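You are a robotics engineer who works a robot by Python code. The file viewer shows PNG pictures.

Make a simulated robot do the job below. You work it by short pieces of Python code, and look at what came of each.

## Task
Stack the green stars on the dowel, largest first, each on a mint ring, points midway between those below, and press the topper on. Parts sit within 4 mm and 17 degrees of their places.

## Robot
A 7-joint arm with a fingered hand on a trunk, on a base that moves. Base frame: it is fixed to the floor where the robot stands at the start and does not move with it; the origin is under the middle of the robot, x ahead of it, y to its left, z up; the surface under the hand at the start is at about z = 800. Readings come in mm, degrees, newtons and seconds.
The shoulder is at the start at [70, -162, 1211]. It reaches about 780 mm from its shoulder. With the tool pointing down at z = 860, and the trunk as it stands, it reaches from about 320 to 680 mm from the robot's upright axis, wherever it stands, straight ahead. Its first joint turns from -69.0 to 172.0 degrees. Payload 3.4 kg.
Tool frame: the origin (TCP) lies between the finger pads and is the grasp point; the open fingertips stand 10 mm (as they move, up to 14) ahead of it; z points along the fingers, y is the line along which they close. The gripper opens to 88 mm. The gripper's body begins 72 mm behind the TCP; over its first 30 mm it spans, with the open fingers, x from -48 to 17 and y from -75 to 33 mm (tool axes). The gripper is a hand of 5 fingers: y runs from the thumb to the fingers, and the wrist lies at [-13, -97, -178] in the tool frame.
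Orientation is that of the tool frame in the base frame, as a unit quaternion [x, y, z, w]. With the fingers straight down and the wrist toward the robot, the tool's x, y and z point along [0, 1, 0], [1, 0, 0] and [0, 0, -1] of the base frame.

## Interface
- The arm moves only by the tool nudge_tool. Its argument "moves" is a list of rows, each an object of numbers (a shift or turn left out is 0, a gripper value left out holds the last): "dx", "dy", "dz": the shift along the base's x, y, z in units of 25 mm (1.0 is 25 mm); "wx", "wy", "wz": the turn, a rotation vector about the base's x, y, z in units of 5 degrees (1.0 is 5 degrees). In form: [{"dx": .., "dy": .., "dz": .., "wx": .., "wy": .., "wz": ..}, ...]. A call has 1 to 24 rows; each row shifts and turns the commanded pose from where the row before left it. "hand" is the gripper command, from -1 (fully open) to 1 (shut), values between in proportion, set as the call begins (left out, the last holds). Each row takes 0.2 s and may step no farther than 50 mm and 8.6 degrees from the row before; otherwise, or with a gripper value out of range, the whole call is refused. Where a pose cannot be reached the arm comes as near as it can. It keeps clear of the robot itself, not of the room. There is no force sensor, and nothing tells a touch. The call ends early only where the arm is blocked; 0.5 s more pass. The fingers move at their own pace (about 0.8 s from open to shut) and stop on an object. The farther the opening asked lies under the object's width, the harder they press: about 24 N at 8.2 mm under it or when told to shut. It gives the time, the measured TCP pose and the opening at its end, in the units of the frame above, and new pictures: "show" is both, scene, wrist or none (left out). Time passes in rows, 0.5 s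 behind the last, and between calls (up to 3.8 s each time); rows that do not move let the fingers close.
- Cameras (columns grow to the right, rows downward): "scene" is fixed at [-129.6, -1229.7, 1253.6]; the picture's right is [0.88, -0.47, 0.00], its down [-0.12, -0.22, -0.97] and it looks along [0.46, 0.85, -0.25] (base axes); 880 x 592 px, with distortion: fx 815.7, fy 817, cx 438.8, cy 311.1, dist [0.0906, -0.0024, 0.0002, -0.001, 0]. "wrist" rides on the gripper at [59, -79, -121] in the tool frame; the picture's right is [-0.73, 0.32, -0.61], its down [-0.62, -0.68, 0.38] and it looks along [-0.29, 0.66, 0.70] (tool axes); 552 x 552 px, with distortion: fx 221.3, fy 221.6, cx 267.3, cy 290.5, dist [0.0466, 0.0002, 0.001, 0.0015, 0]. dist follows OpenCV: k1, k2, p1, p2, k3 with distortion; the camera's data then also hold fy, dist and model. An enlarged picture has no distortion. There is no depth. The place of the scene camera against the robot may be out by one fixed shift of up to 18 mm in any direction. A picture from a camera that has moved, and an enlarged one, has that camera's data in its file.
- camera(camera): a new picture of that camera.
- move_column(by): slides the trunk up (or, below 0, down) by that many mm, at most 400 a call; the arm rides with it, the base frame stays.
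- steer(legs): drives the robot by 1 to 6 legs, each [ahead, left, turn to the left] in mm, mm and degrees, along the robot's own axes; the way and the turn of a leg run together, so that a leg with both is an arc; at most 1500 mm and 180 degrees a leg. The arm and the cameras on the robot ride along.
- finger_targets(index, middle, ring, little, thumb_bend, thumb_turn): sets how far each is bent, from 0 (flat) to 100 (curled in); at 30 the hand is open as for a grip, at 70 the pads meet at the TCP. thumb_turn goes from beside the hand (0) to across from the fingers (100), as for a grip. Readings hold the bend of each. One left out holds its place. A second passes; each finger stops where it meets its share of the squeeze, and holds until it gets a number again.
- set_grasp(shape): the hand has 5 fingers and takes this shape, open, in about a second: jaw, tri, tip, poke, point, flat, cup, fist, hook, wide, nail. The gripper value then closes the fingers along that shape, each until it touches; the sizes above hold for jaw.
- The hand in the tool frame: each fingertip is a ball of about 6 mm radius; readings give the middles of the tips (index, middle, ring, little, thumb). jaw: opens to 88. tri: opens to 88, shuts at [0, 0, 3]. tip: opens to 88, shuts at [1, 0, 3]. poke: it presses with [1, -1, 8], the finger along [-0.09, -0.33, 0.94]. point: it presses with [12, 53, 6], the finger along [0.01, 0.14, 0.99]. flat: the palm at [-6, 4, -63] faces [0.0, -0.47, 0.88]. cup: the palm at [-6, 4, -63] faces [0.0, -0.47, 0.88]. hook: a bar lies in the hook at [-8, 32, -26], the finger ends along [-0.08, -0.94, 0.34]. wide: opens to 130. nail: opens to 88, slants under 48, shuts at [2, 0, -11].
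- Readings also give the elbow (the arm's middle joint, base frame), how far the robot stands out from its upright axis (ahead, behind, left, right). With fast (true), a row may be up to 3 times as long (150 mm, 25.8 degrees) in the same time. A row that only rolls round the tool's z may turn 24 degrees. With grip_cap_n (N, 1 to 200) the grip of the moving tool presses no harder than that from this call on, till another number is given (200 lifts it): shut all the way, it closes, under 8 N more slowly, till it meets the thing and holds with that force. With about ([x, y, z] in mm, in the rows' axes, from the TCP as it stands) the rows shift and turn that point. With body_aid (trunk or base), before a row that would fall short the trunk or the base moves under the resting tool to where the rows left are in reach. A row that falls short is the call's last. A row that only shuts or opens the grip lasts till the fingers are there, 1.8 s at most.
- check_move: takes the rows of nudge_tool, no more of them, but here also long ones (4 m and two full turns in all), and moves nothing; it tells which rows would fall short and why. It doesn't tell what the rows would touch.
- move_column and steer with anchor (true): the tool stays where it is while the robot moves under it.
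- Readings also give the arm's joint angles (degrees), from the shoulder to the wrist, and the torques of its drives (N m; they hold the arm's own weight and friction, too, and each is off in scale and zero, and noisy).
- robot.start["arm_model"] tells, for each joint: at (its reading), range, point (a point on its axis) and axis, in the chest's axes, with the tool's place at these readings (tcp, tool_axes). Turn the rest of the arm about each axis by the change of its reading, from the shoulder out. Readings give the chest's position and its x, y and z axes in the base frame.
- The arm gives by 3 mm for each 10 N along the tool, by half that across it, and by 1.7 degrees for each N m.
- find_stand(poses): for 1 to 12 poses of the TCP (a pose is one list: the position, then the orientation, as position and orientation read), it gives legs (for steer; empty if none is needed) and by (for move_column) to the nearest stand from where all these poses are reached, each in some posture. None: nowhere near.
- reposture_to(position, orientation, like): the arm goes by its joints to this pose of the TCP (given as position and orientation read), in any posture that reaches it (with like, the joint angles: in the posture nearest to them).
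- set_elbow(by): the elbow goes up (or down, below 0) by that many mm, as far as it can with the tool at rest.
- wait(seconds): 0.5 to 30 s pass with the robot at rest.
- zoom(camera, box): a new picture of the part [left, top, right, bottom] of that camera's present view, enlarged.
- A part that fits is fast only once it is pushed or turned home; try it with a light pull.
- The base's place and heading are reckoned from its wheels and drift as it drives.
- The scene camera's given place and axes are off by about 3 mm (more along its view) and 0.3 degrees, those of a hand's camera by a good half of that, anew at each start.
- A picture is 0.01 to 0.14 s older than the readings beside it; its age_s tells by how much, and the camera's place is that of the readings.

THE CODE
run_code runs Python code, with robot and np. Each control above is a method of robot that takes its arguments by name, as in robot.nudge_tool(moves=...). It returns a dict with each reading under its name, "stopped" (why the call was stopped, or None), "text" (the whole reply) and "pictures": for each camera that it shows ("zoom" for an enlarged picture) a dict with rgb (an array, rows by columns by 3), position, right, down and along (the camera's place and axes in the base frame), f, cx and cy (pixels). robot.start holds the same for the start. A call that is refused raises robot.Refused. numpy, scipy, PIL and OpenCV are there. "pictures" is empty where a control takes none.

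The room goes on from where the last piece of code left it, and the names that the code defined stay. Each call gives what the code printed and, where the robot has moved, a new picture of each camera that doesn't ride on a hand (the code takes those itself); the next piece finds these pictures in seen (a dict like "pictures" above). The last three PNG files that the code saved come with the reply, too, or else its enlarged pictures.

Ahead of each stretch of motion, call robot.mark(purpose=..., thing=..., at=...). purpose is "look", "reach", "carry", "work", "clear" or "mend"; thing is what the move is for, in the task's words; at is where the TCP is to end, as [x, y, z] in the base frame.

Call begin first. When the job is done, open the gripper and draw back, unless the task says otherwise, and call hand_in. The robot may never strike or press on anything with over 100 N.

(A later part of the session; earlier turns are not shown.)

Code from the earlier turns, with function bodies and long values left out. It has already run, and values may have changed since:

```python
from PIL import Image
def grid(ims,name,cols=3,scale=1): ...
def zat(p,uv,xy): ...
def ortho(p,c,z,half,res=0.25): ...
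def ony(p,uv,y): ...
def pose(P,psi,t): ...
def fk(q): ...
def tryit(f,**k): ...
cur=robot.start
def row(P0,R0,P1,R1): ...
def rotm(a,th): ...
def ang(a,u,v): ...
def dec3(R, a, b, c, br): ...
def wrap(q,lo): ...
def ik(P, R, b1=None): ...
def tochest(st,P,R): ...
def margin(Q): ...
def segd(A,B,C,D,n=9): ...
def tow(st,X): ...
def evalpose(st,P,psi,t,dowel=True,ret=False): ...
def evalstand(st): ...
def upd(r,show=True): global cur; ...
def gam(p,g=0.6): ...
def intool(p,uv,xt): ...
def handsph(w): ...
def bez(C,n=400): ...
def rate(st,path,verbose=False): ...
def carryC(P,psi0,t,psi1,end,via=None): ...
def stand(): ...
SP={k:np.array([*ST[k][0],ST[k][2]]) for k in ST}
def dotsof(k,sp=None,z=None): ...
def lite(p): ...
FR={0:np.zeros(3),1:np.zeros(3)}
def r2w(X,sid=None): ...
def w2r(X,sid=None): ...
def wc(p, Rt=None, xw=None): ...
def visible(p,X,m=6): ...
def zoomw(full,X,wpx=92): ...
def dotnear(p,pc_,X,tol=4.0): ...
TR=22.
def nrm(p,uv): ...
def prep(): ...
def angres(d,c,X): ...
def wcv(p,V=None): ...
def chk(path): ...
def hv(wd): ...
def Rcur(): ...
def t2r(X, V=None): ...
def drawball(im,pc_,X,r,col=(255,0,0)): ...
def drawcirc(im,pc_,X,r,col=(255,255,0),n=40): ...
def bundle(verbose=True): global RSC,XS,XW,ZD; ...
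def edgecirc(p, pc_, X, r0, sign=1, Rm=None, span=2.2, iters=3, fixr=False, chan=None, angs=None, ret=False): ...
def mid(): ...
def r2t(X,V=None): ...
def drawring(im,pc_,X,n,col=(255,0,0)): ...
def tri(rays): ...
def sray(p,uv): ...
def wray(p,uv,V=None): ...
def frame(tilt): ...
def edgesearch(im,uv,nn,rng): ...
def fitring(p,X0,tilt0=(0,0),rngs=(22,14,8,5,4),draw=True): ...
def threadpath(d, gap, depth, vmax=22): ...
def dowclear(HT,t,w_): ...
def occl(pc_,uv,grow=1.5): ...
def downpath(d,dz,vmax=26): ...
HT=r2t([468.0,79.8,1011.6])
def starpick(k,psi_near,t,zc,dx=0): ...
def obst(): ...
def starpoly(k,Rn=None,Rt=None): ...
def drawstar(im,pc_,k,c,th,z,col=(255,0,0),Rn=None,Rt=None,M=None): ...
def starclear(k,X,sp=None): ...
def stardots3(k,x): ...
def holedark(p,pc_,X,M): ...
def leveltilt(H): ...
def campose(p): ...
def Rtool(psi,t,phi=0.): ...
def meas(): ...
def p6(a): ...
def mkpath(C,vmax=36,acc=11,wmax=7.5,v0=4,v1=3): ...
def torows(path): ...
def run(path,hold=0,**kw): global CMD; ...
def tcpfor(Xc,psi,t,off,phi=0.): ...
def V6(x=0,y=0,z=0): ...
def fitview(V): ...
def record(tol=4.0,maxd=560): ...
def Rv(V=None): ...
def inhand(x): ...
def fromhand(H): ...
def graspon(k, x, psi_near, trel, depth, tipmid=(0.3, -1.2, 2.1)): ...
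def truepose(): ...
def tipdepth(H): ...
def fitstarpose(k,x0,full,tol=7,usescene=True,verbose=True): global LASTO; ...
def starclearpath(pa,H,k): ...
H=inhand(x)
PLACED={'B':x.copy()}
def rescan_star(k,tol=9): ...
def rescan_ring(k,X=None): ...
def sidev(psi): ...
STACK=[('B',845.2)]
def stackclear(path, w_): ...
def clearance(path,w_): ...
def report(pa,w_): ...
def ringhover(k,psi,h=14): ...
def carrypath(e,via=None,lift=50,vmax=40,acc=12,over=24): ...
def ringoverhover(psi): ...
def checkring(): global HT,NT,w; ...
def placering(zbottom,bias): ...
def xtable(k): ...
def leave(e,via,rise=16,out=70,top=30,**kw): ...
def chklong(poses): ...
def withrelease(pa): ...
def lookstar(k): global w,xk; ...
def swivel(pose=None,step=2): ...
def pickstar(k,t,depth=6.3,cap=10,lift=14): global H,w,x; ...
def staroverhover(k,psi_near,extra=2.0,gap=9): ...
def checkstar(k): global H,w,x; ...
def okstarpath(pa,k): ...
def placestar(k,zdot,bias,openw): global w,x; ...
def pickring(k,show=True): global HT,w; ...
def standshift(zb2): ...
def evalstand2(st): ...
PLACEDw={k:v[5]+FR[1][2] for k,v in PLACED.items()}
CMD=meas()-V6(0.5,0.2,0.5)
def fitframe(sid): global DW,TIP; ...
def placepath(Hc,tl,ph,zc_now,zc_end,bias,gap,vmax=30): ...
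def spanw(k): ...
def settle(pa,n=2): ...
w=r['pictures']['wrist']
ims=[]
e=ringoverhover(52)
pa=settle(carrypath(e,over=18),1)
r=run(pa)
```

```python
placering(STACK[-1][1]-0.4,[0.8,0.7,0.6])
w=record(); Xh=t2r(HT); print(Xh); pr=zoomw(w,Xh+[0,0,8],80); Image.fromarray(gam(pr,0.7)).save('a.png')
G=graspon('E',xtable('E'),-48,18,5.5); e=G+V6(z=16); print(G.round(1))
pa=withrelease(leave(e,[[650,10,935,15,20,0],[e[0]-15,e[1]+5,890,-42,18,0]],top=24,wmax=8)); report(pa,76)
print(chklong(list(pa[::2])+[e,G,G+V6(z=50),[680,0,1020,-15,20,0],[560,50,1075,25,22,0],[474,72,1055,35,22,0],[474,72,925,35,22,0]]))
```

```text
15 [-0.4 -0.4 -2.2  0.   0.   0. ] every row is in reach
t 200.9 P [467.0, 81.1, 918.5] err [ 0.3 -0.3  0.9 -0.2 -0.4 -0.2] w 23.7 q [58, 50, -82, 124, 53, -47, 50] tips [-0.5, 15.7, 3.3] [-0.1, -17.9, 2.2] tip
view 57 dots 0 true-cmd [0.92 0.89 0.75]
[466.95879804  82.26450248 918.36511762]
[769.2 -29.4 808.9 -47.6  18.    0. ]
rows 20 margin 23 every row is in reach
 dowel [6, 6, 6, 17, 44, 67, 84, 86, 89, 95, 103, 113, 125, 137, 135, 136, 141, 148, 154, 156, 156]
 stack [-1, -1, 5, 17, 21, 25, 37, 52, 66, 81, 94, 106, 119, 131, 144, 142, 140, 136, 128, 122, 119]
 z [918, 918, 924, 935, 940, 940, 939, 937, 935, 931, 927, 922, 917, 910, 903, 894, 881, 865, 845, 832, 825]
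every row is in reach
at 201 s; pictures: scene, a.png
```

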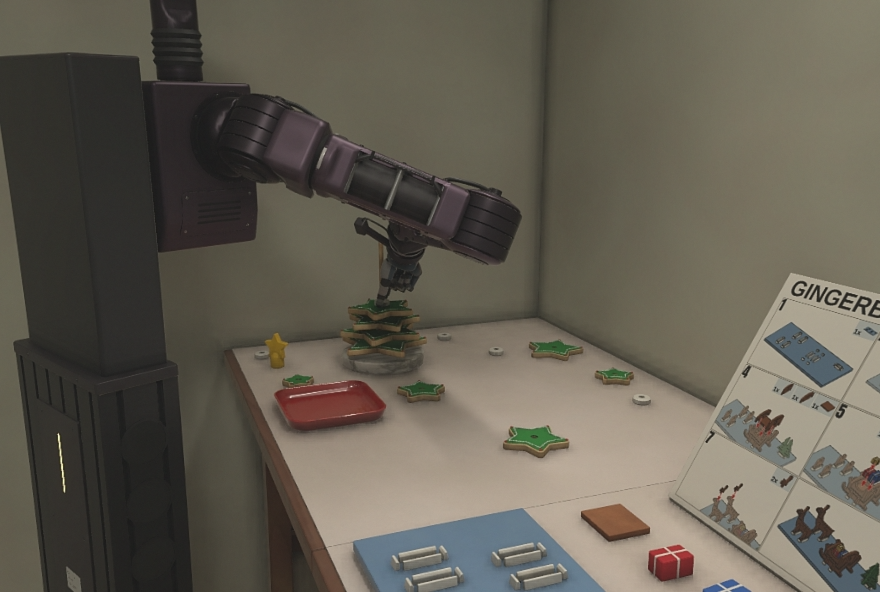

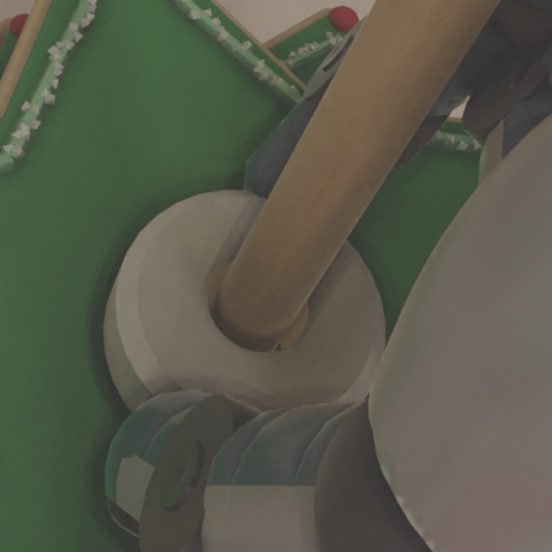

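```python
robot.mark(purpose='reach',thing='fifth green star',at=[float(a) for a in G[:3]])
r=run(pa,hand=hv(spanw('E')+12)); print(r['elbow']); lookstar('E')
```

```text
t 206.2 P [769.9, -28.5, 824.8] err [ 0.7  0.9 -0.1  0.  -0.3  0. ] w 75.8 q [58, 24, -72, 56, 22, -70, 114] tips [0.4, 43.5, 3.5] [0.0, -44.1, 3.0] tip
[467.4, -170.9, 1061.8]
view 58 dots 4 true-cmd [0.08 0.48 0.64]
dots of E seen 4 clear [4.57, 4.09]
at 206 s; pictures: scene, g.png
```

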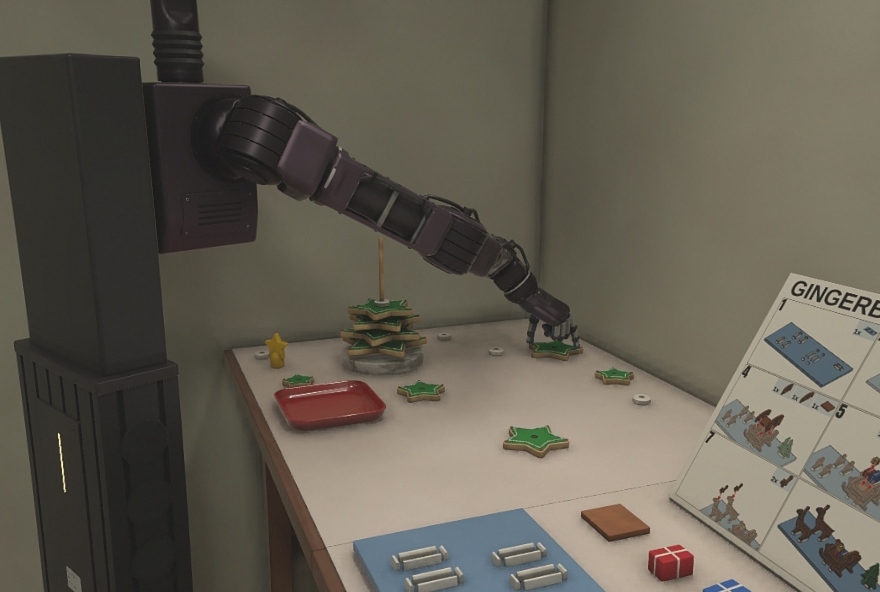

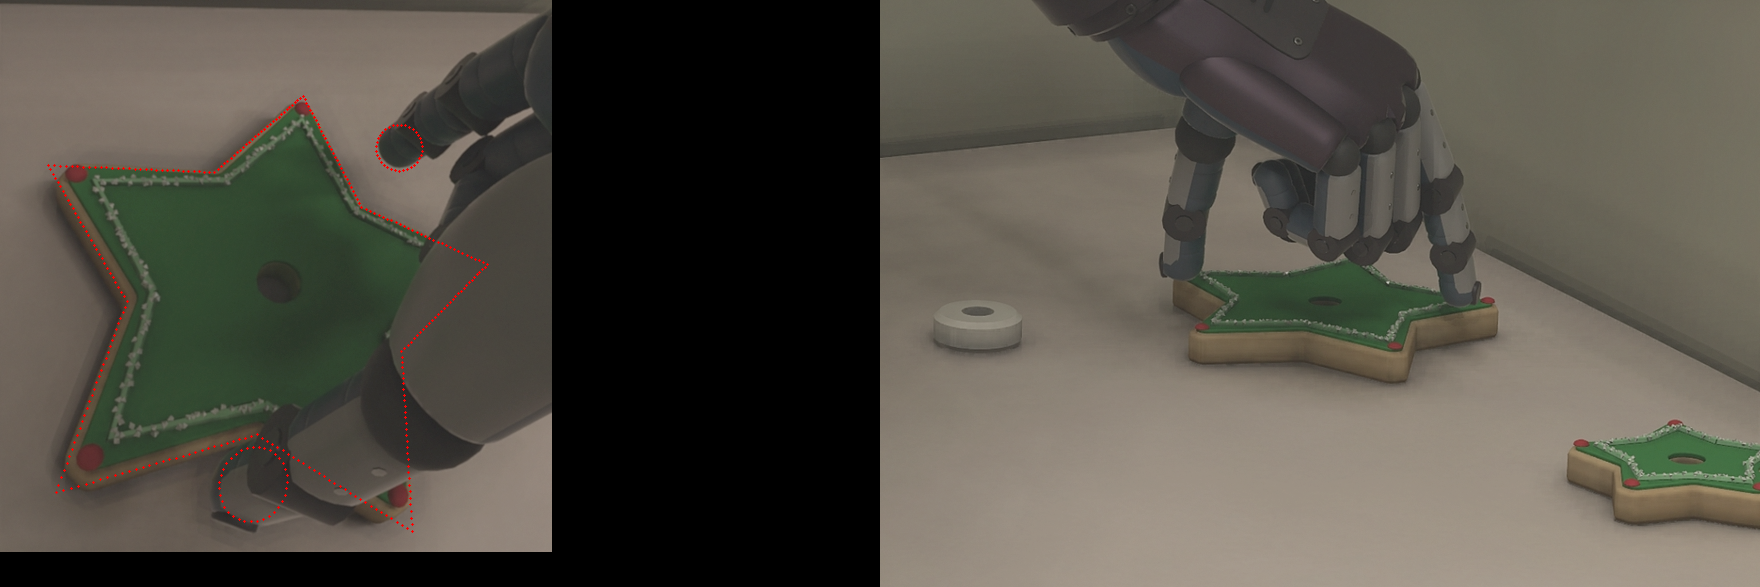

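```python
pickstar('E',18,depth=5.0,lift=0)
assert min(tipdepth(H))>4
e=staroverhover('E',36,extra=3); print(e.round(1))
C=[CMD,CMD+V6(z=50),[715,-10,990,-22,20,0],[610,35,1078,15,e[4],e[5]],[520,62,1080,e[3]-3,e[4],e[5]],e+V6(z=22),e+V6(z=11),e]
pa=settle(mkpath(C,vmax=38,acc=10,wmax=8)); report(pa,64); assert okstarpath(pa,'E')
robot.mark(purpose='carry',thing='fifth green star',at=[float(e[0]),float(e[1]),925.])
r=run(pa); checkstar('E')
```

```text
shift [ -0.66   0.21 -16.24  -0.1    0.23   0.17]
t 207.5 P [768.7, -28.7, 809.2] err [ 0.1  0.5  0.5  0.  -0.3  0. ] w 75.8 q [57, 22, -72, 53, 21, -67, 115] tips [0.4, 43.5, 3.5] [0.0, -44.1, 3.0] tip
t 208.2 P [768.4, -28.1, 809.7] err [-0.2  1.1  1.   0.  -0.3  0. ] w 62.4 q [57, 23, -72, 53, 21, -67, 114] tips [-0.2, 35.7, 2.5] [1.7, -38.5, 2.1] tip
view 59 dots 0 true-cmd [-0.33  0.04  0.49]
star E [777.44 -18.97 812.44   0.2   -0.13  42.  ] [('w0', 0.12), ('w1', 0.29), ('w2', 0.96), ('s2', 0.57), ('s3', 0.72), ('w4', 0.19), ('s4', 0.51), ('h5', 0.22)]
[14.03 -1.31  1.06] [17.48 -0.02] depth [5.66, 4.68]
[ 475.2   71.6 1049.    36.1   20.5    0. ]
rows 20 margin 10 every row is in reach
 dowel [155, 155, 155, 155, 154, 149, 143, 142, 147, 157, 159, 158, 136, 114, 91, 67, 49, 41, 38, 33, 31]
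 stack [111, 111, 111, 115, 122, 133, 149, 165, 169, 160, 155, 153, 154, 156, 158, 160, 159, 155, 148, 136, 130]
 z [809, 809, 809, 817, 835, 860, 893, 926, 957, 986, 1011, 1032, 1050, 1064, 1074, 1078, 1078, 1074, 1067, 1055, 1049]
 least height over tip 29.8
t 212.6 P [475.7, 72.6, 1049.8] err [ 0.5  1.   0.8 -0.3  0.1 -0.2] w 58.1 q [82, 52, -80, 137, 60, -66, 78] tips [0.4, 34.4, 3.4] [0.7, -36.2, 2.8] tip
view 60 dots 2 true-cmd [0.86 0.6  0.86]
star E [ 466.9    83.3  1052.72   -2.89   -1.98  124.98] [('w0', 0.07), ('s0', 0.49), ('w1', 0.01), ('s1', 0.4), ('s2', 0.25), ('w4', 0.04), ('h5', 0.15)]
[14.47 -0.96  2.34] level at [24.   0.2] depth [6.57, 6.15] off tip [ 0.29  0.92 13.53]
at 213 s; pictures: scene, g.png
```

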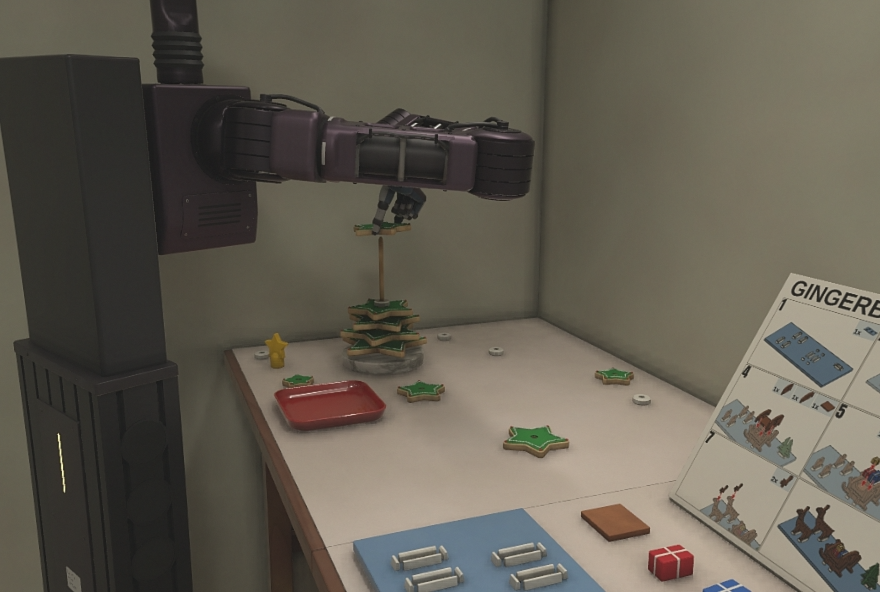

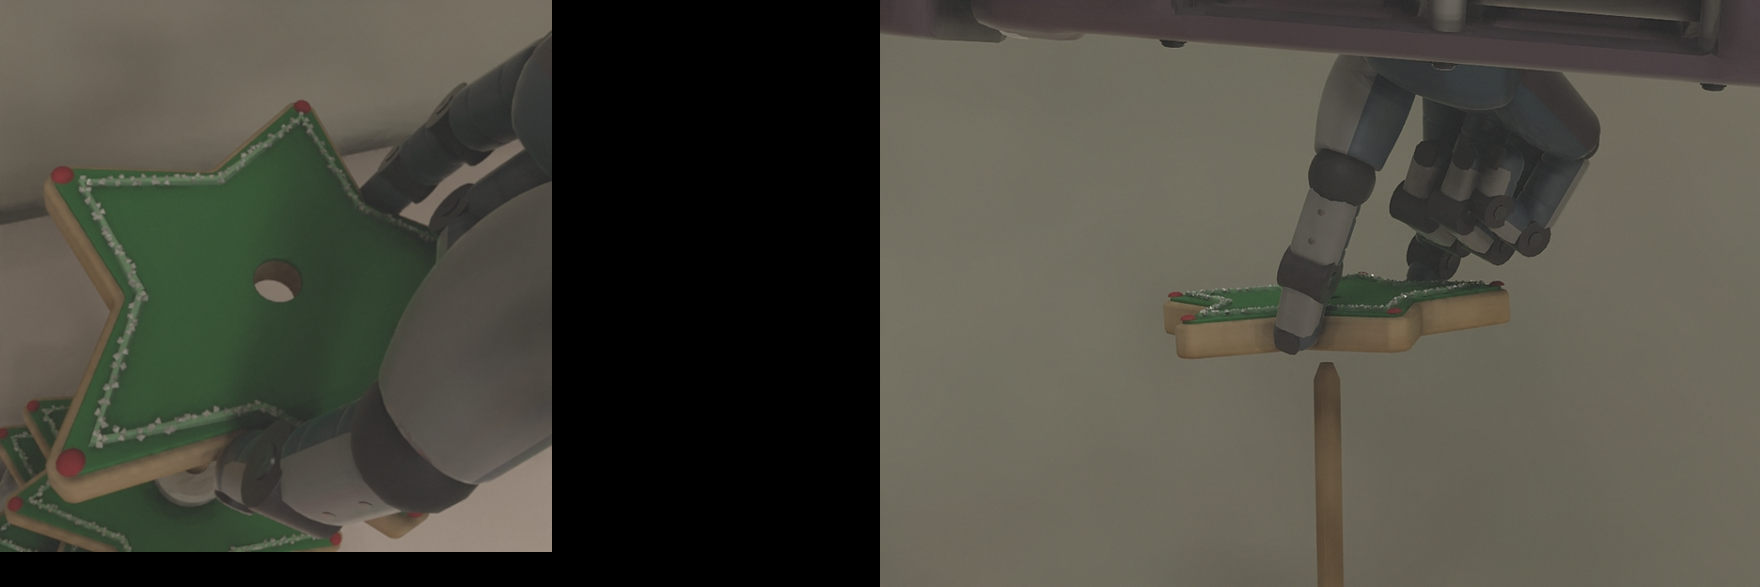

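```python
placestar('E',929.5,[0.8,0.7,0.7],spanw('E')+16); PLACEDw['E']=PLACED['E'][5]+FR[2][2]
e=ringhover('r2',50)
pa=leave(e,[[605,75,945,46,TR,0],[e[0],e[1]-12,890,50,TR,0]],rise=18,top=28); report(pa,80)
```

```text
15 [-0.  -0.6 -1.7  0.   1.8 -0.1] every row is in reach
t 215.9 P [476.3, 70.8, 926.4] err [ 1.1  0.3  1.3 -0.1 -0.2 -0.2] w 58.0 q [62, 53, -87, 130, 37, -51, 78] tips [0.4, 34.4, 3.4] [0.7, -36.2, 2.8] tip
view 61 dots 0 true-cmd [0.95 0.27 0.97]
star E [467.18  81.63 929.26   0.09  -0.48 125.31] [('w0', 0.03), ('s0', 0.18), ('w1', 0.02), ('s1', 0.19), ('s2', 0.02), ('w4', 0.02), ('h5', 0.02)]
t 217.3 P [476.4, 71.0, 926.4] err [ 1.2  0.5  1.3 -0.1 -0.2 -0.2] w 79.8 q [62, 53, -87, 130, 37, -51, 78] tips [-0.5, 44.9, 3.4] [-0.1, -47.5, 1.9] tip
view 62 dots 0 true-cmd [1.03 0.42 0.97]
star E [467.16  81.51 929.49   0.26   0.15 125.6 ] [('w0', 0.11), ('s0', 0.48), ('w1', 0.27), ('s1', 0.21), ('w2', 0.73), ('s2', 0.28), ('w4', 0.2), ('h5', 0.27)]
turn from the one below 36.0 pitch 20.87
rows 13 margin 19 every row is in reach
 dowel [20, 20, 30, 56, 70, 76, 73, 71, 72, 79, 84, 86, 86, 86]
 stack [-6, -6, 4, 14, 24, 28, 36, 45, 53, 58, 57, 57, 49, 45]
 z [925, 931, 944, 950, 951, 948, 941, 929, 911, 888, 864, 844, 830, 823]
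at 217 s; pictures: scene, g.png
```

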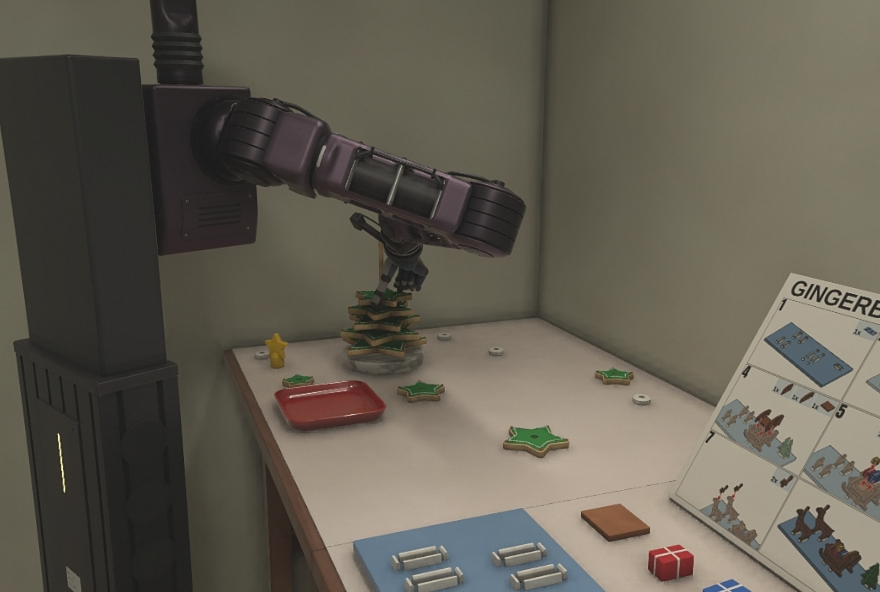

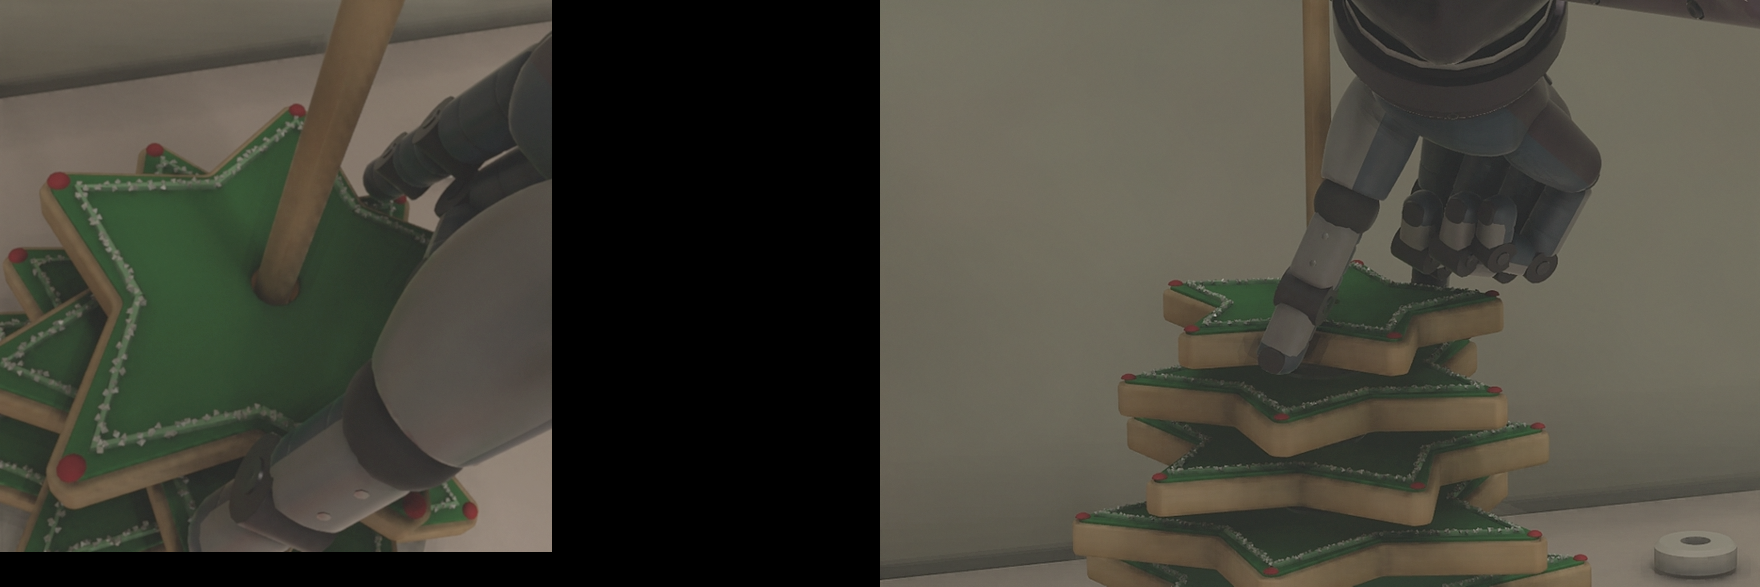

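```python
robot.mark(purpose='reach',thing='mint ring',at=[float(a) for a in (e-V6(z=14))[:3]])
r=run(pa); print(r['elbow']); pickring('r2')
e=ringoverhover(62)
C=[CMD,CMD+V6(z=60),[610,125,1030,56,TR,0],[530,90,1075,62,TR,0],e+V6(z=16),e+V6(z=8),e]
pa=settle(mkpath(C,vmax=40,acc=12),1); report(pa,23)
```

```text
t 220.4 P [640.0, 158.9, 823.1] err [ 0.6 -0.9 -0.3 -0.2 -0.  -0.3] w 79.3 q [61, 20, -84, 56, 95, -34, -4] tips [-0.5, 44.9, 3.4] [1.1, -45.9, 1.6] tip
[474.3, -150.2, 1073.1]
view 63 dots 0 true-cmd [ 0.58  0.44 -0.42]
ring r2 [637.34 161.05 811.03] vs scene [-0.79  0.57  0.  ] 5.14 1.0
shift [ -1.39   0.12 -13.17]
t 221.5 P [637.4, 161.0, 811.5] err [-0.6  1.1  1.2 -0.2 -0.  -0.3] w 39.6 q [61, 20, -85, 54, 97, -33, -6] tips [0.0, 25.5, 2.5] [-0.3, -26.0, 2.3] tip
t 222.9 P [637.6, 161.0, 811.7] err [-0.4  1.1  1.4 -0.2 -0.  -0.3] w 24.5 q [61, 20, -85, 54, 97, -33, -6] tips [0.0, 15.6, 2.6] [-0.3, -19.1, 2.4] tip
view 64 dots 0 true-cmd [0.19 1.56 0.97]
held [636.56 159.72 812.64] [-0.006 -0.022  1.   ] 0.95 tool [ 0.66 -2.4  -1.26] tips under top [3.7, 3.86]
rows 14 margin 28 every row is in reach
 dowel [85, 85, 85, 84, 81, 77, 86, 103, 105, 80, 53, 32, 20, 14, 9]
 stack [38, 38, 42, 55, 79, 85, 87, 89, 101, 115, 126, 129, 125, 116, 109]
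 z [810, 810, 820, 842, 875, 914, 952, 988, 1022, 1050, 1066, 1069, 1065, 1056, 1049]
at 223 s; pictures: scene, g.png
```

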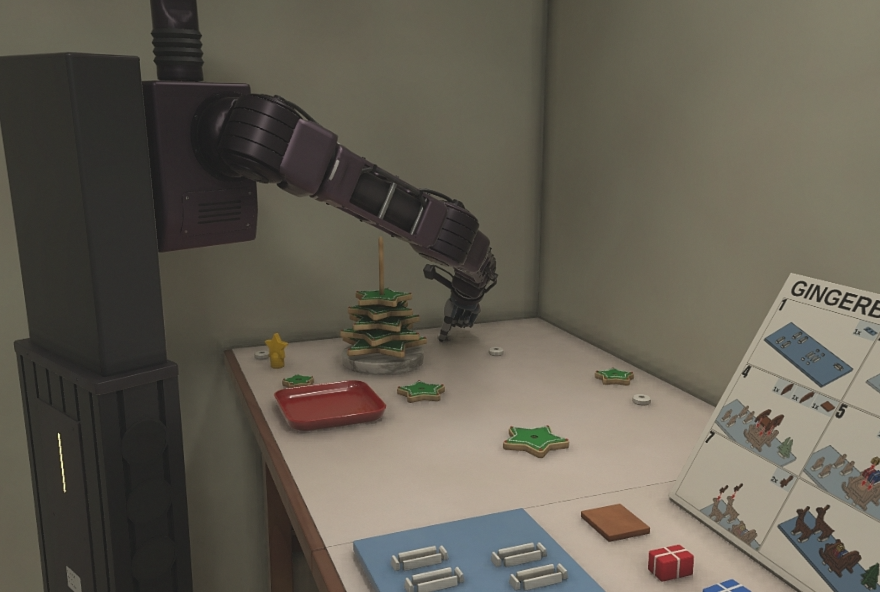

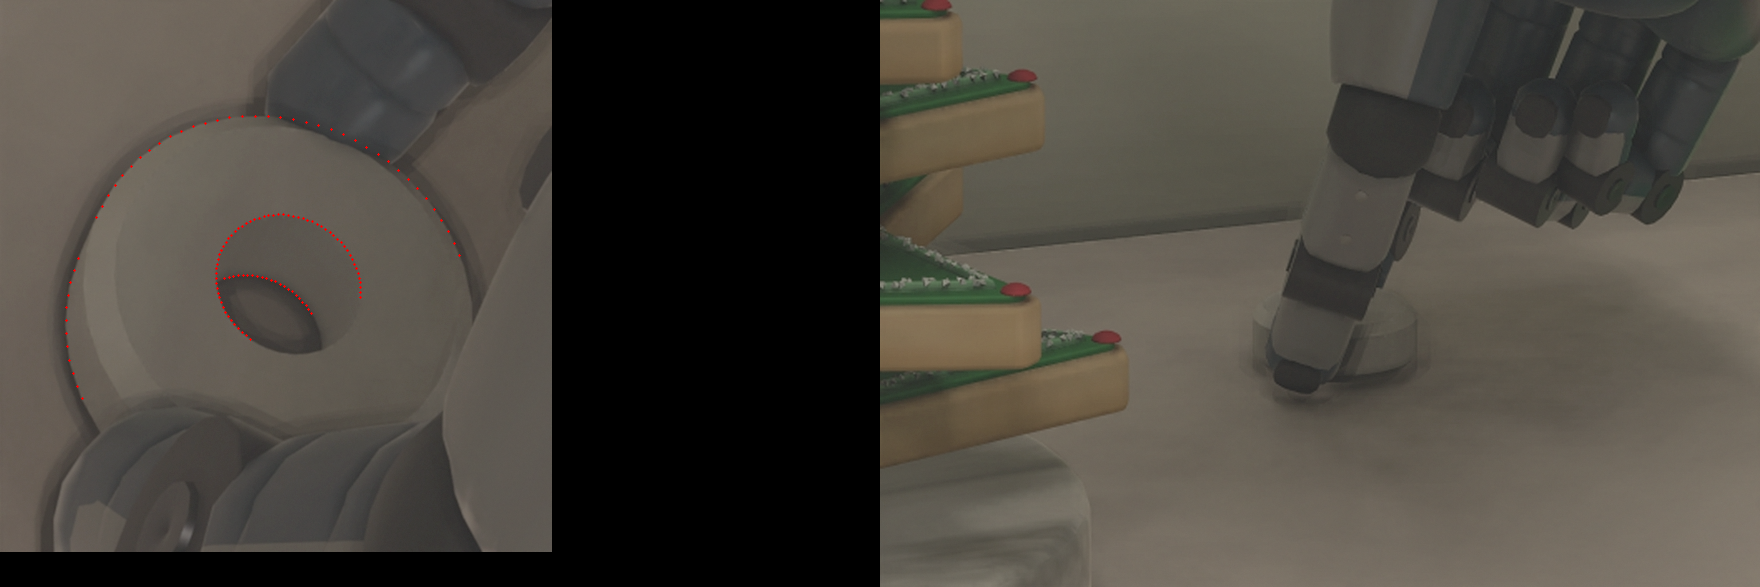

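```python
s3=stand()[:3]
for z in (1212,1250,1270,1290,1310):
    e_=evalstand2((*s3,z)); print(z,' '.join(f'{k}:{v[0]:.0f}/{v[1]:.0f}' for k,v in e_.items() if k not in 'DE'))
for z in (1212,1270,1290):
  for ps in (-60,12,84):
    s_,q_,e_=evalpose((*s3,z),(*(SP['F'][:2]+sidev(ps)[:2]*11),808),ps,18,True,True); print(z,ps,round(s_),None if q_ is None else q_.round(),None if q_ is None else e_.round())
```

```text
1212 F:13/-60 G:24/52 H:29/-34 I:22/132 r3:38/60 r4:40/40 r2:41/40 r5:35/-40 r6:32/-20 r1:32/80 top:29/80 d0:-99/0 d36:11/36 d72:32/72 d108:24/108
1250 F:17/-60 G:27/52 H:32/-34 I:22/132 r3:39/40 r4:43/20 r2:34/20 r5:27/-40 r6:34/-40 r1:35/80 top:38/80 d0:-99/0 d36:11/36 d72:32/72 d108:25/108
1270 F:23/12 G:28/52 H:26/-34 I:22/132 r3:41/40 r4:42/20 r2:33/20 r5:19/-40 r6:31/-40 r1:37/80 top:42/80 d0:-99/0 d36:12/36 d72:32/72 d108:24/108
1290 F:30/12 G:30/52 H:17/-34 I:24/60 r3:43/40 r4:43/0 r2:32/20 r5:7/-40 r6:24/-40 r1:37/80 top:44/80 d0:0/0 d36:13/36 d72:32/72 d108:27/108
1310 F:35/12 G:32/52 H:2/-34 I:30/60 r3:40/20 r4:40/0 r2:25/20 r5:-99/-40 r6:13/-40 r1:36/80 top:45/80 d0:2/0 d36:15/36 d72:32/72 d108:27/108
1212 -60 18 [-48.  56.  14. 118.   6. -63. 118.] [ 171. -430. 1079.]
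1212 12 15 [-51.  61.  25.  89. 109. -32. -31.] [ 192. -441. 1105.]
1212 84 10 [  72.   69. -134.   51.  -12.   71.   64.] [ 391. -384. 1154.]
1270 -60 24 [-35.  35.  15. 107.   0. -57.  97.] [ 135. -361. 1051.]
1270 12 35 [-30.  45.  24.  78.  93. -46. -37.] [ 185. -391. 1075.]
1270 84 2 [  52.   56. -128.   27.   -0.   79.   56.] [ 401. -342. 1140.]
1290 -60 28 [-28.  20.  25. 103.  -1. -53.  77.] [ 125. -296. 1026.]
1290 12 36 [-27.  44.  21.  73.  94. -45. -41.] [ 193. -384. 1087.]
1290 84 -99 None None
at 223 s; pictures: none, as the robot has not moved
```

```python
e=ringoverhover(62)
robot.mark(purpose='carry',thing='mint ring',at=[float(e[0]),float(e[1]),939.])
r=upd(robot.move_column(by=63)); CMD=CMD+V6(z=63); print((meas()-CMD).round(1),r['chest position'])
C=[CMD,CMD+V6(z=50),[610,125,1040,56,TR,0],[530,90,1075,62,TR,0],e+V6(z=16),e+V6(z=8),e]
pa=mkpath(C,vmax=40,acc=12); report(pa,23)
r=run(pa); checkring()
```

```text
stopped: None | P [638.1, 160.4, 872.3] w 23.6 q [61.1, 19.7, -85.3, 54.5, 97.2, -32.7, -5.8] elb [470.0, -145.1, 1133.1] t 224.2
[ 0.1  0.5 -1.  -0.2 -0.  -0.3] [83.1, -17.9, 1274.4]
rows 12 margin 30 every row is in reach
 dowel [85, 85, 84, 88, 100, 117, 105, 78, 51, 30, 20, 14, 9]
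 stack [80, 88, 92, 97, 97, 102, 112, 122, 128, 129, 125, 116, 109]
 z [873, 883, 903, 934, 971, 1005, 1035, 1058, 1068, 1069, 1065, 1056, 1049]
t 227.1 P [468.2, 85.2, 1049.5] err [ 0.7  1.4  0.5 -0.  -0.1 -0. ] w 23.6 q [79, 51, -91, 124, 77, -44, 37] tips [0.0, 15.6, 2.6] [-0.3, -19.1, 2.4] tip
view 65 dots 4 true-cmd [0.79 0.85 0.83]
ring [ 467.57   83.44 1050.44] off tip [ 0.73  1.41 12.44] [ 0.002 -0.005  1.   ] 0.89 tool [ 0.28 -1.41 -0.57] was [ 0.66 -2.4  -1.26]
at 227 s; pictures: scene, g.png
```

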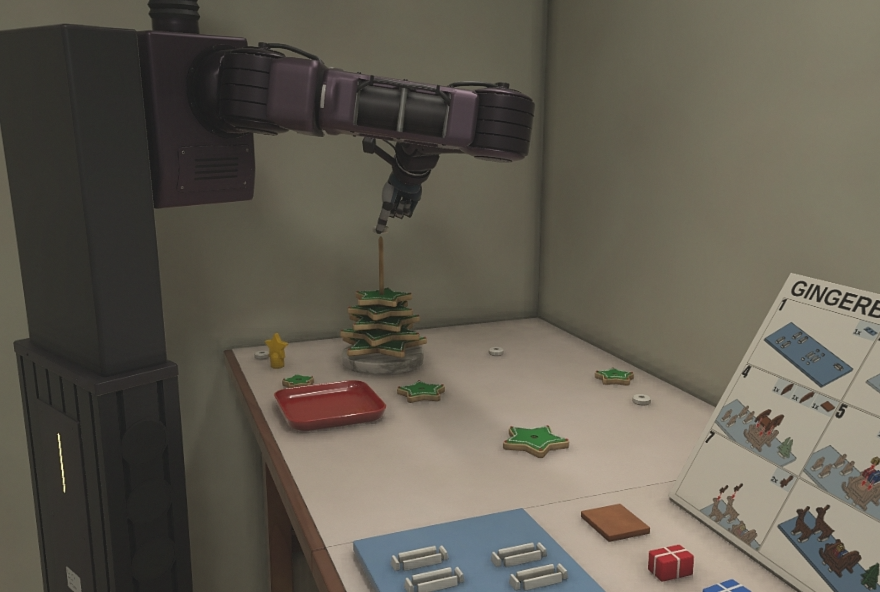

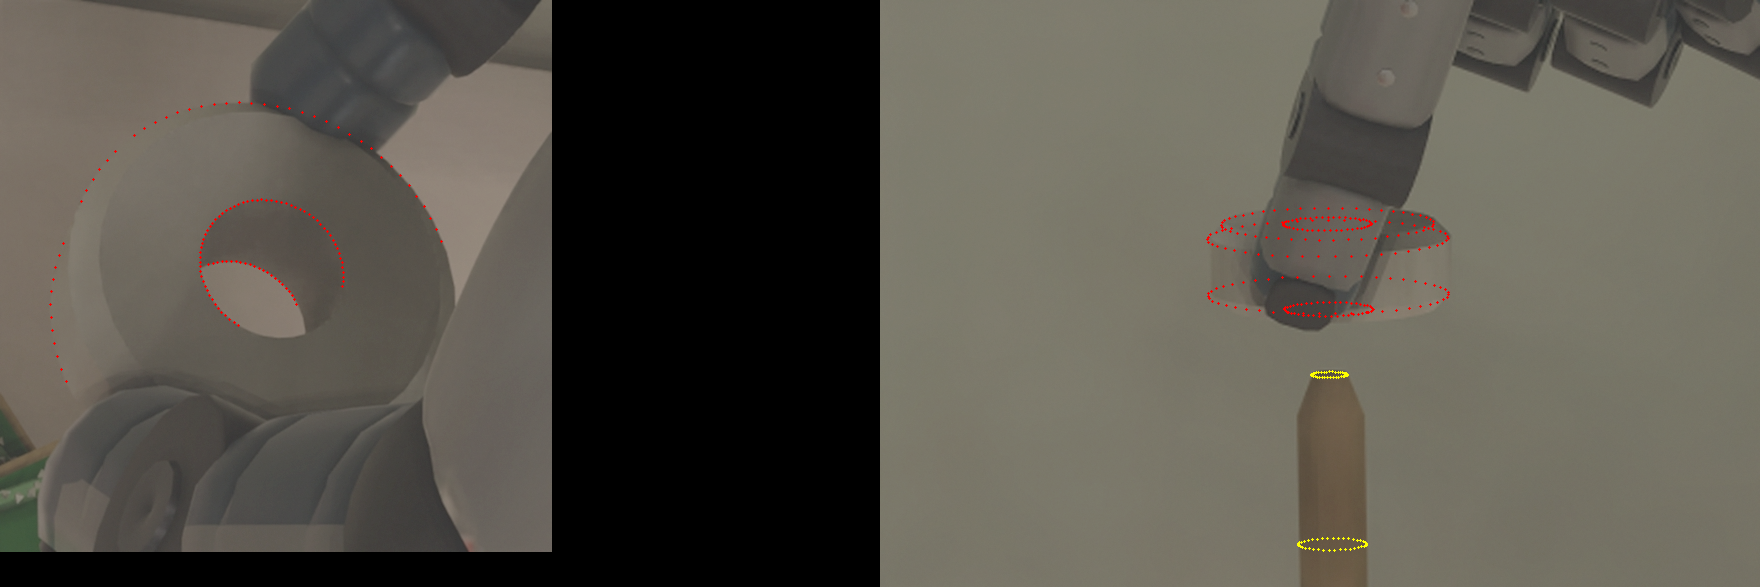

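```python
placering(STACK[-1][1]-0.4,[0.8,0.7,0.6])
w=record(); Xh=t2r(HT); print(Xh); pr=zoomw(w,Xh+[0,0,8],80); Image.fromarray(gam(pr,0.7)).save('a.png')
G=graspon('F',xtable('F'),12,20,5.0); e=G+V6(z=16); print(G.round(1))
sv=sidev(CMD[3])
C=[CMD,CMD+V6(z=13),CMD+V6(*(sv*14+[0,0,21])),CMD+V6(*(sv*60+[0,-15,22])),[535,-130,925,38,21,0],[e[0]+8,e[1]+50,875,14,20,0],e+V6(z=24),e]
pa=withrelease(mkpath(C,v0=1,vmax=40)); report(pa,68)
print(chklong(list(pa[::2])+[e,G,G+V6(z=50),[520,-200,950,40,20,0],[510,-50,1075,62,22,0],[478,78,1055,72,22,0],[478,78,945,72,22,0]]))
```

```text
14 [-0.7 -1.3 -1.7  0.   0.   0. ] every row is in reach
t 230.1 P [465.5, 83.1, 938.3] err [-1.3  0.6  0.4 -0.   0.1  0.2] w 23.6 q [65, 47, -96, 114, 64, -34, 34] tips [0.0, 15.6, 2.6] [-0.3, -19.1, 2.4] tip
view 66 dots 1 true-cmd [-0.26  0.62 -0.11]
[465.78954354  81.94343677 938.38253496]
[ 502.5 -368.9  809.4   12.1   20.     0. ]
rows 18 margin 24 every row is in reach
 dowel [5, 5, 6, 18, 39, 60, 90, 124, 160, 198, 236, 274, 312, 350, 385, 409, 425, 431, 431]
 stack [-2, -1, 5, 16, 19, 20, 41, 71, 103, 136, 169, 202, 237, 273, 307, 333, 350, 356, 357]
 z [938, 938, 945, 956, 958, 955, 948, 940, 932, 923, 914, 904, 893, 882, 870, 858, 845, 832, 825]
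every row is in reach
at 230 s; pictures: scene, a.png
```

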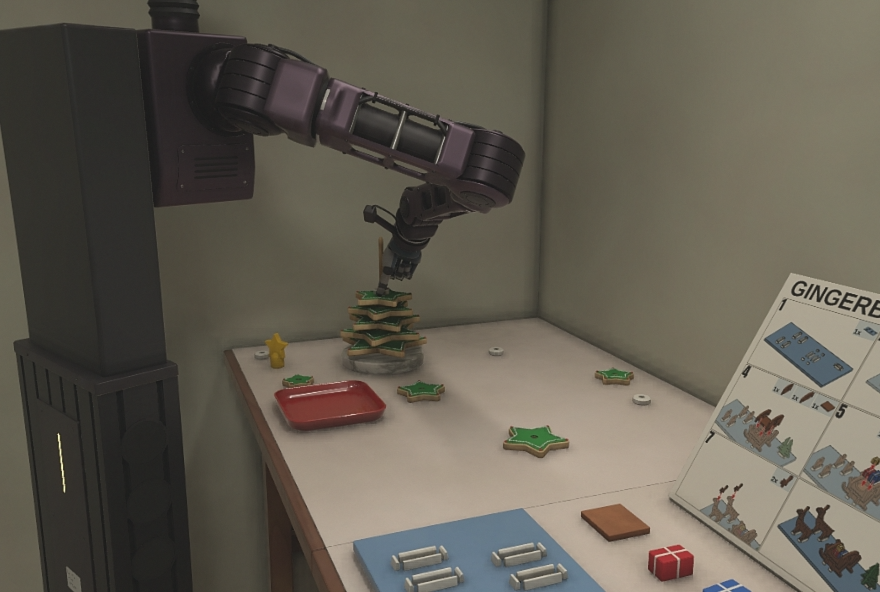

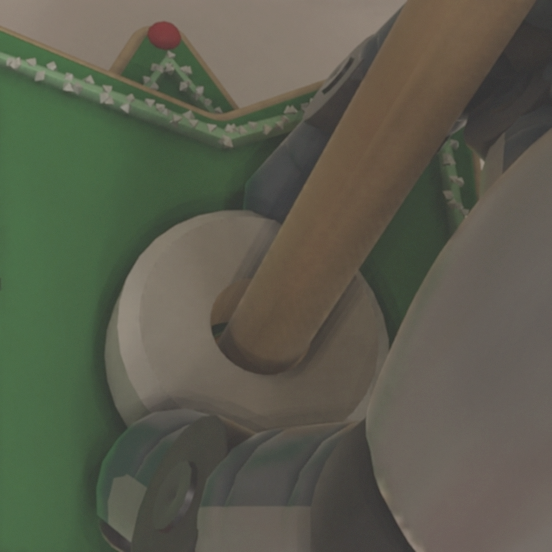

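```python
robot.mark(purpose='reach',thing='sixth green star',at=[float(a) for a in G[:3]])
r=run(pa,hand=hv(spanw('F')+12)); print(r['elbow']); lookstar('F')
```

```text
t 236.6 P [500.8, -368.8, 826.1] err [-1.7  0.1  0.7 -0.1 -0.1 -0. ] w 65.7 q [-36, 56, 15, 79, 110, -36, -39] tips [0.7, 40.1, 2.5] [0.0, -40.7, 2.5] tip
[197.2, -423.1, 1126.1]
view 67 dots 8 true-cmd [-0.96  0.22  0.63]
dots of F seen 3 clear [4.17, 4.59]
at 237 s; pictures: scene, g.png
```

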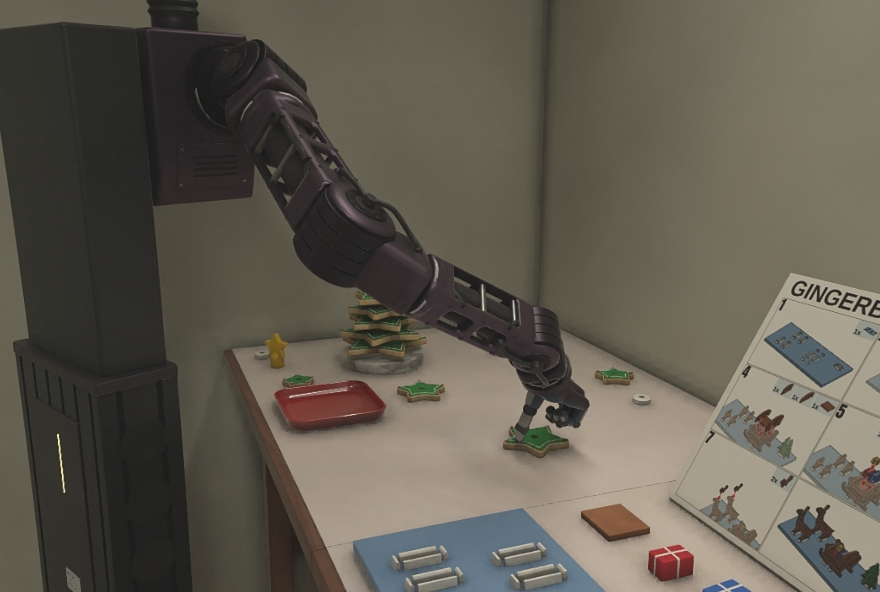

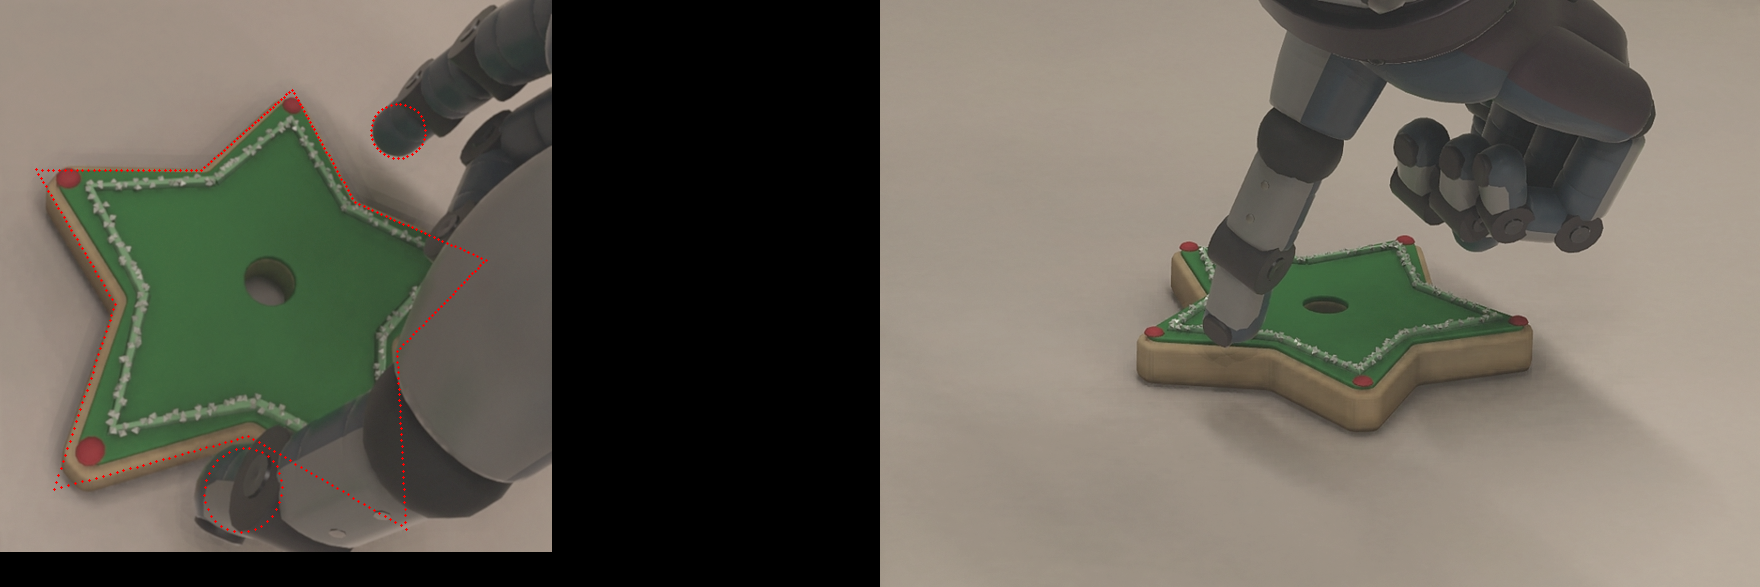

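```python
robot.mark(purpose='reach',thing='green star',at=[502.5,-369.,809.4])
pickstar('F',20,depth=5.0,lift=0)
```

```text
shift [  0.07  -0.37 -16.73   0.     0.1   -0.04]
t 237.9 P [503.8, -368.8, 810.0] err [ 1.2  0.5  1.3 -0.1 -0.   0. ] w 65.7 q [-32, 54, 13, 75, 110, -37, -42] tips [0.7, 40.1, 2.5] [0.0, -40.7, 2.5] tip
t 239.2 P [503.6, -368.9, 810.5] err [ 1.   0.4  1.8 -0.1 -0.1 -0. ] w 51.0 q [-32, 54, 13, 75, 110, -37, -42] tips [-0.2, 31.3, 2.5] [0.1, -33.2, 1.6] tip
view 68 dots 5 true-cmd [0.58 0.35 1.07]
star F [ 499.59 -356.63  812.1    -0.17    0.07   29.88] [('w0', 0.03), ('w1', 0.05), ('s1', 0.25), ('w2', 0.01), ('s2', 0.23), ('s3', 0.15), ('s4', 0.22), ('h5', 0.12)]
[12.84 -0.93  2.15] [20.09  0.09] depth [4.76, 3.91]
at 239 s; pictures: scene, g.png
```

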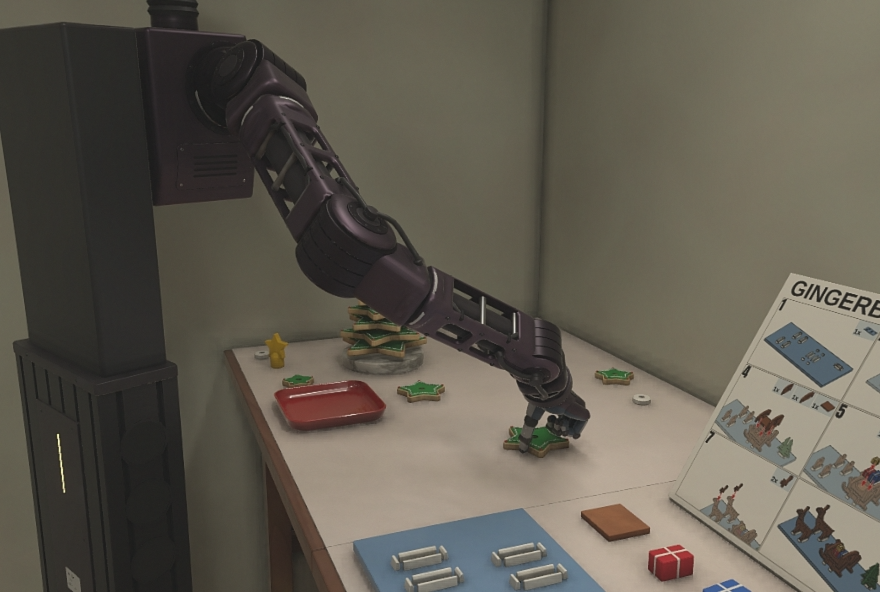

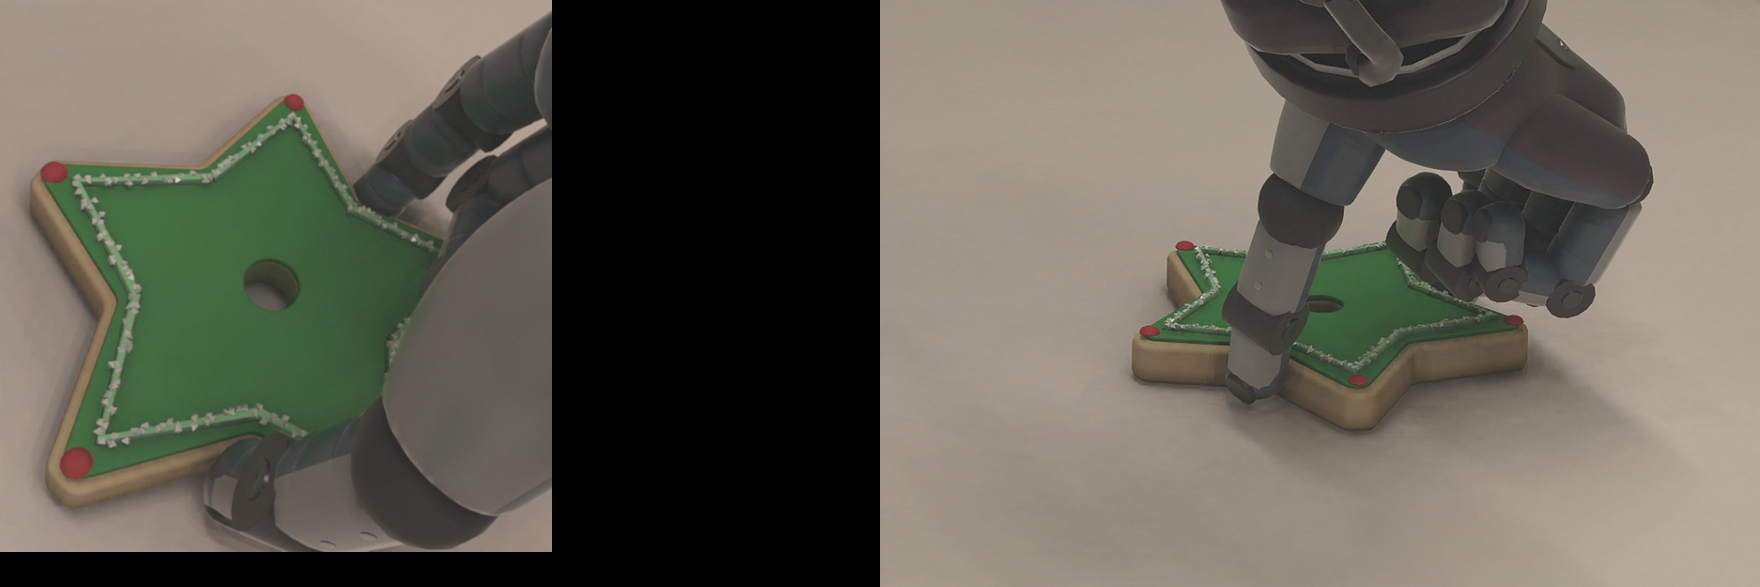

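```python
e=staroverhover('F',72,extra=3); print(e.round(1))
mo=lambda a:CMD[3:]+(e[3:]-CMD[3:])*a
pa=carrypath(e,via=[np.r_[520,-230,960,mo(0.45)],np.r_[515,-70,1085,mo(0.8)]],over=22)
pa=settle(pa,1)
report(pa,51); print(okstarpath(pa,'F'))
```

```text
[ 478.5   78.7 1049.8   71.7   23.1   -0.1]
rows 19 margin 12 every row is in reach
 dowel [432, 432, 431, 426, 409, 379, 347, 315, 282, 250, 217, 184, 151, 118, 83, 50, 32, 31, 28, 25]
 stack [357, 357, 357, 349, 330, 303, 277, 253, 229, 206, 184, 167, 156, 149, 142, 137, 133, 128, 117, 110]
 z [809, 809, 819, 839, 866, 894, 919, 943, 967, 991, 1014, 1037, 1057, 1073, 1078, 1076, 1072, 1068, 1057, 1050]
 least height over tip 26.6
True
at 239 s; pictures: scene
```

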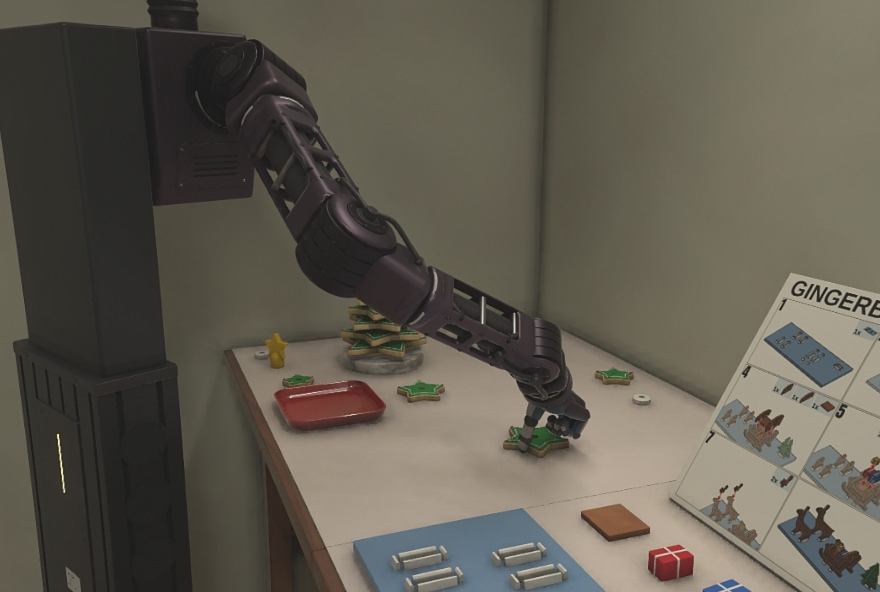

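```python
robot.mark(purpose='carry',thing='green star',at=[float(e[0]),float(e[1]),946.])
run(pa)
checkstar('F')
```

```text
t 244.1 P [478.2, 79.8, 1050.1] err [-0.3  1.1  0.3 -0.3 -0.1 -0.3] w 49.6 q [-65, 142, 42, 116, 134, -15, -12] tips [-0.2, 31.3, 2.5] [0.1, -33.2, 1.6] tip
view 69 dots 4 true-cmd [ 0.36  1.27 -0.03]
star F [ 467.09   82.73 1052.22    0.34   -0.88   89.73] [('w0', 0.03), ('w1', 0.04), ('s1', 0.32), ('w2', 0.03), ('s2', 0.36), ('s3', 0.49), ('h5', 0.01)]
[12.06 -1.13  2.49] level at [23.68 -0.32] depth [5.12, 3.81] off tip [ 0.36  0.7  13.02]
at 244 s; pictures: scene, g.png
```

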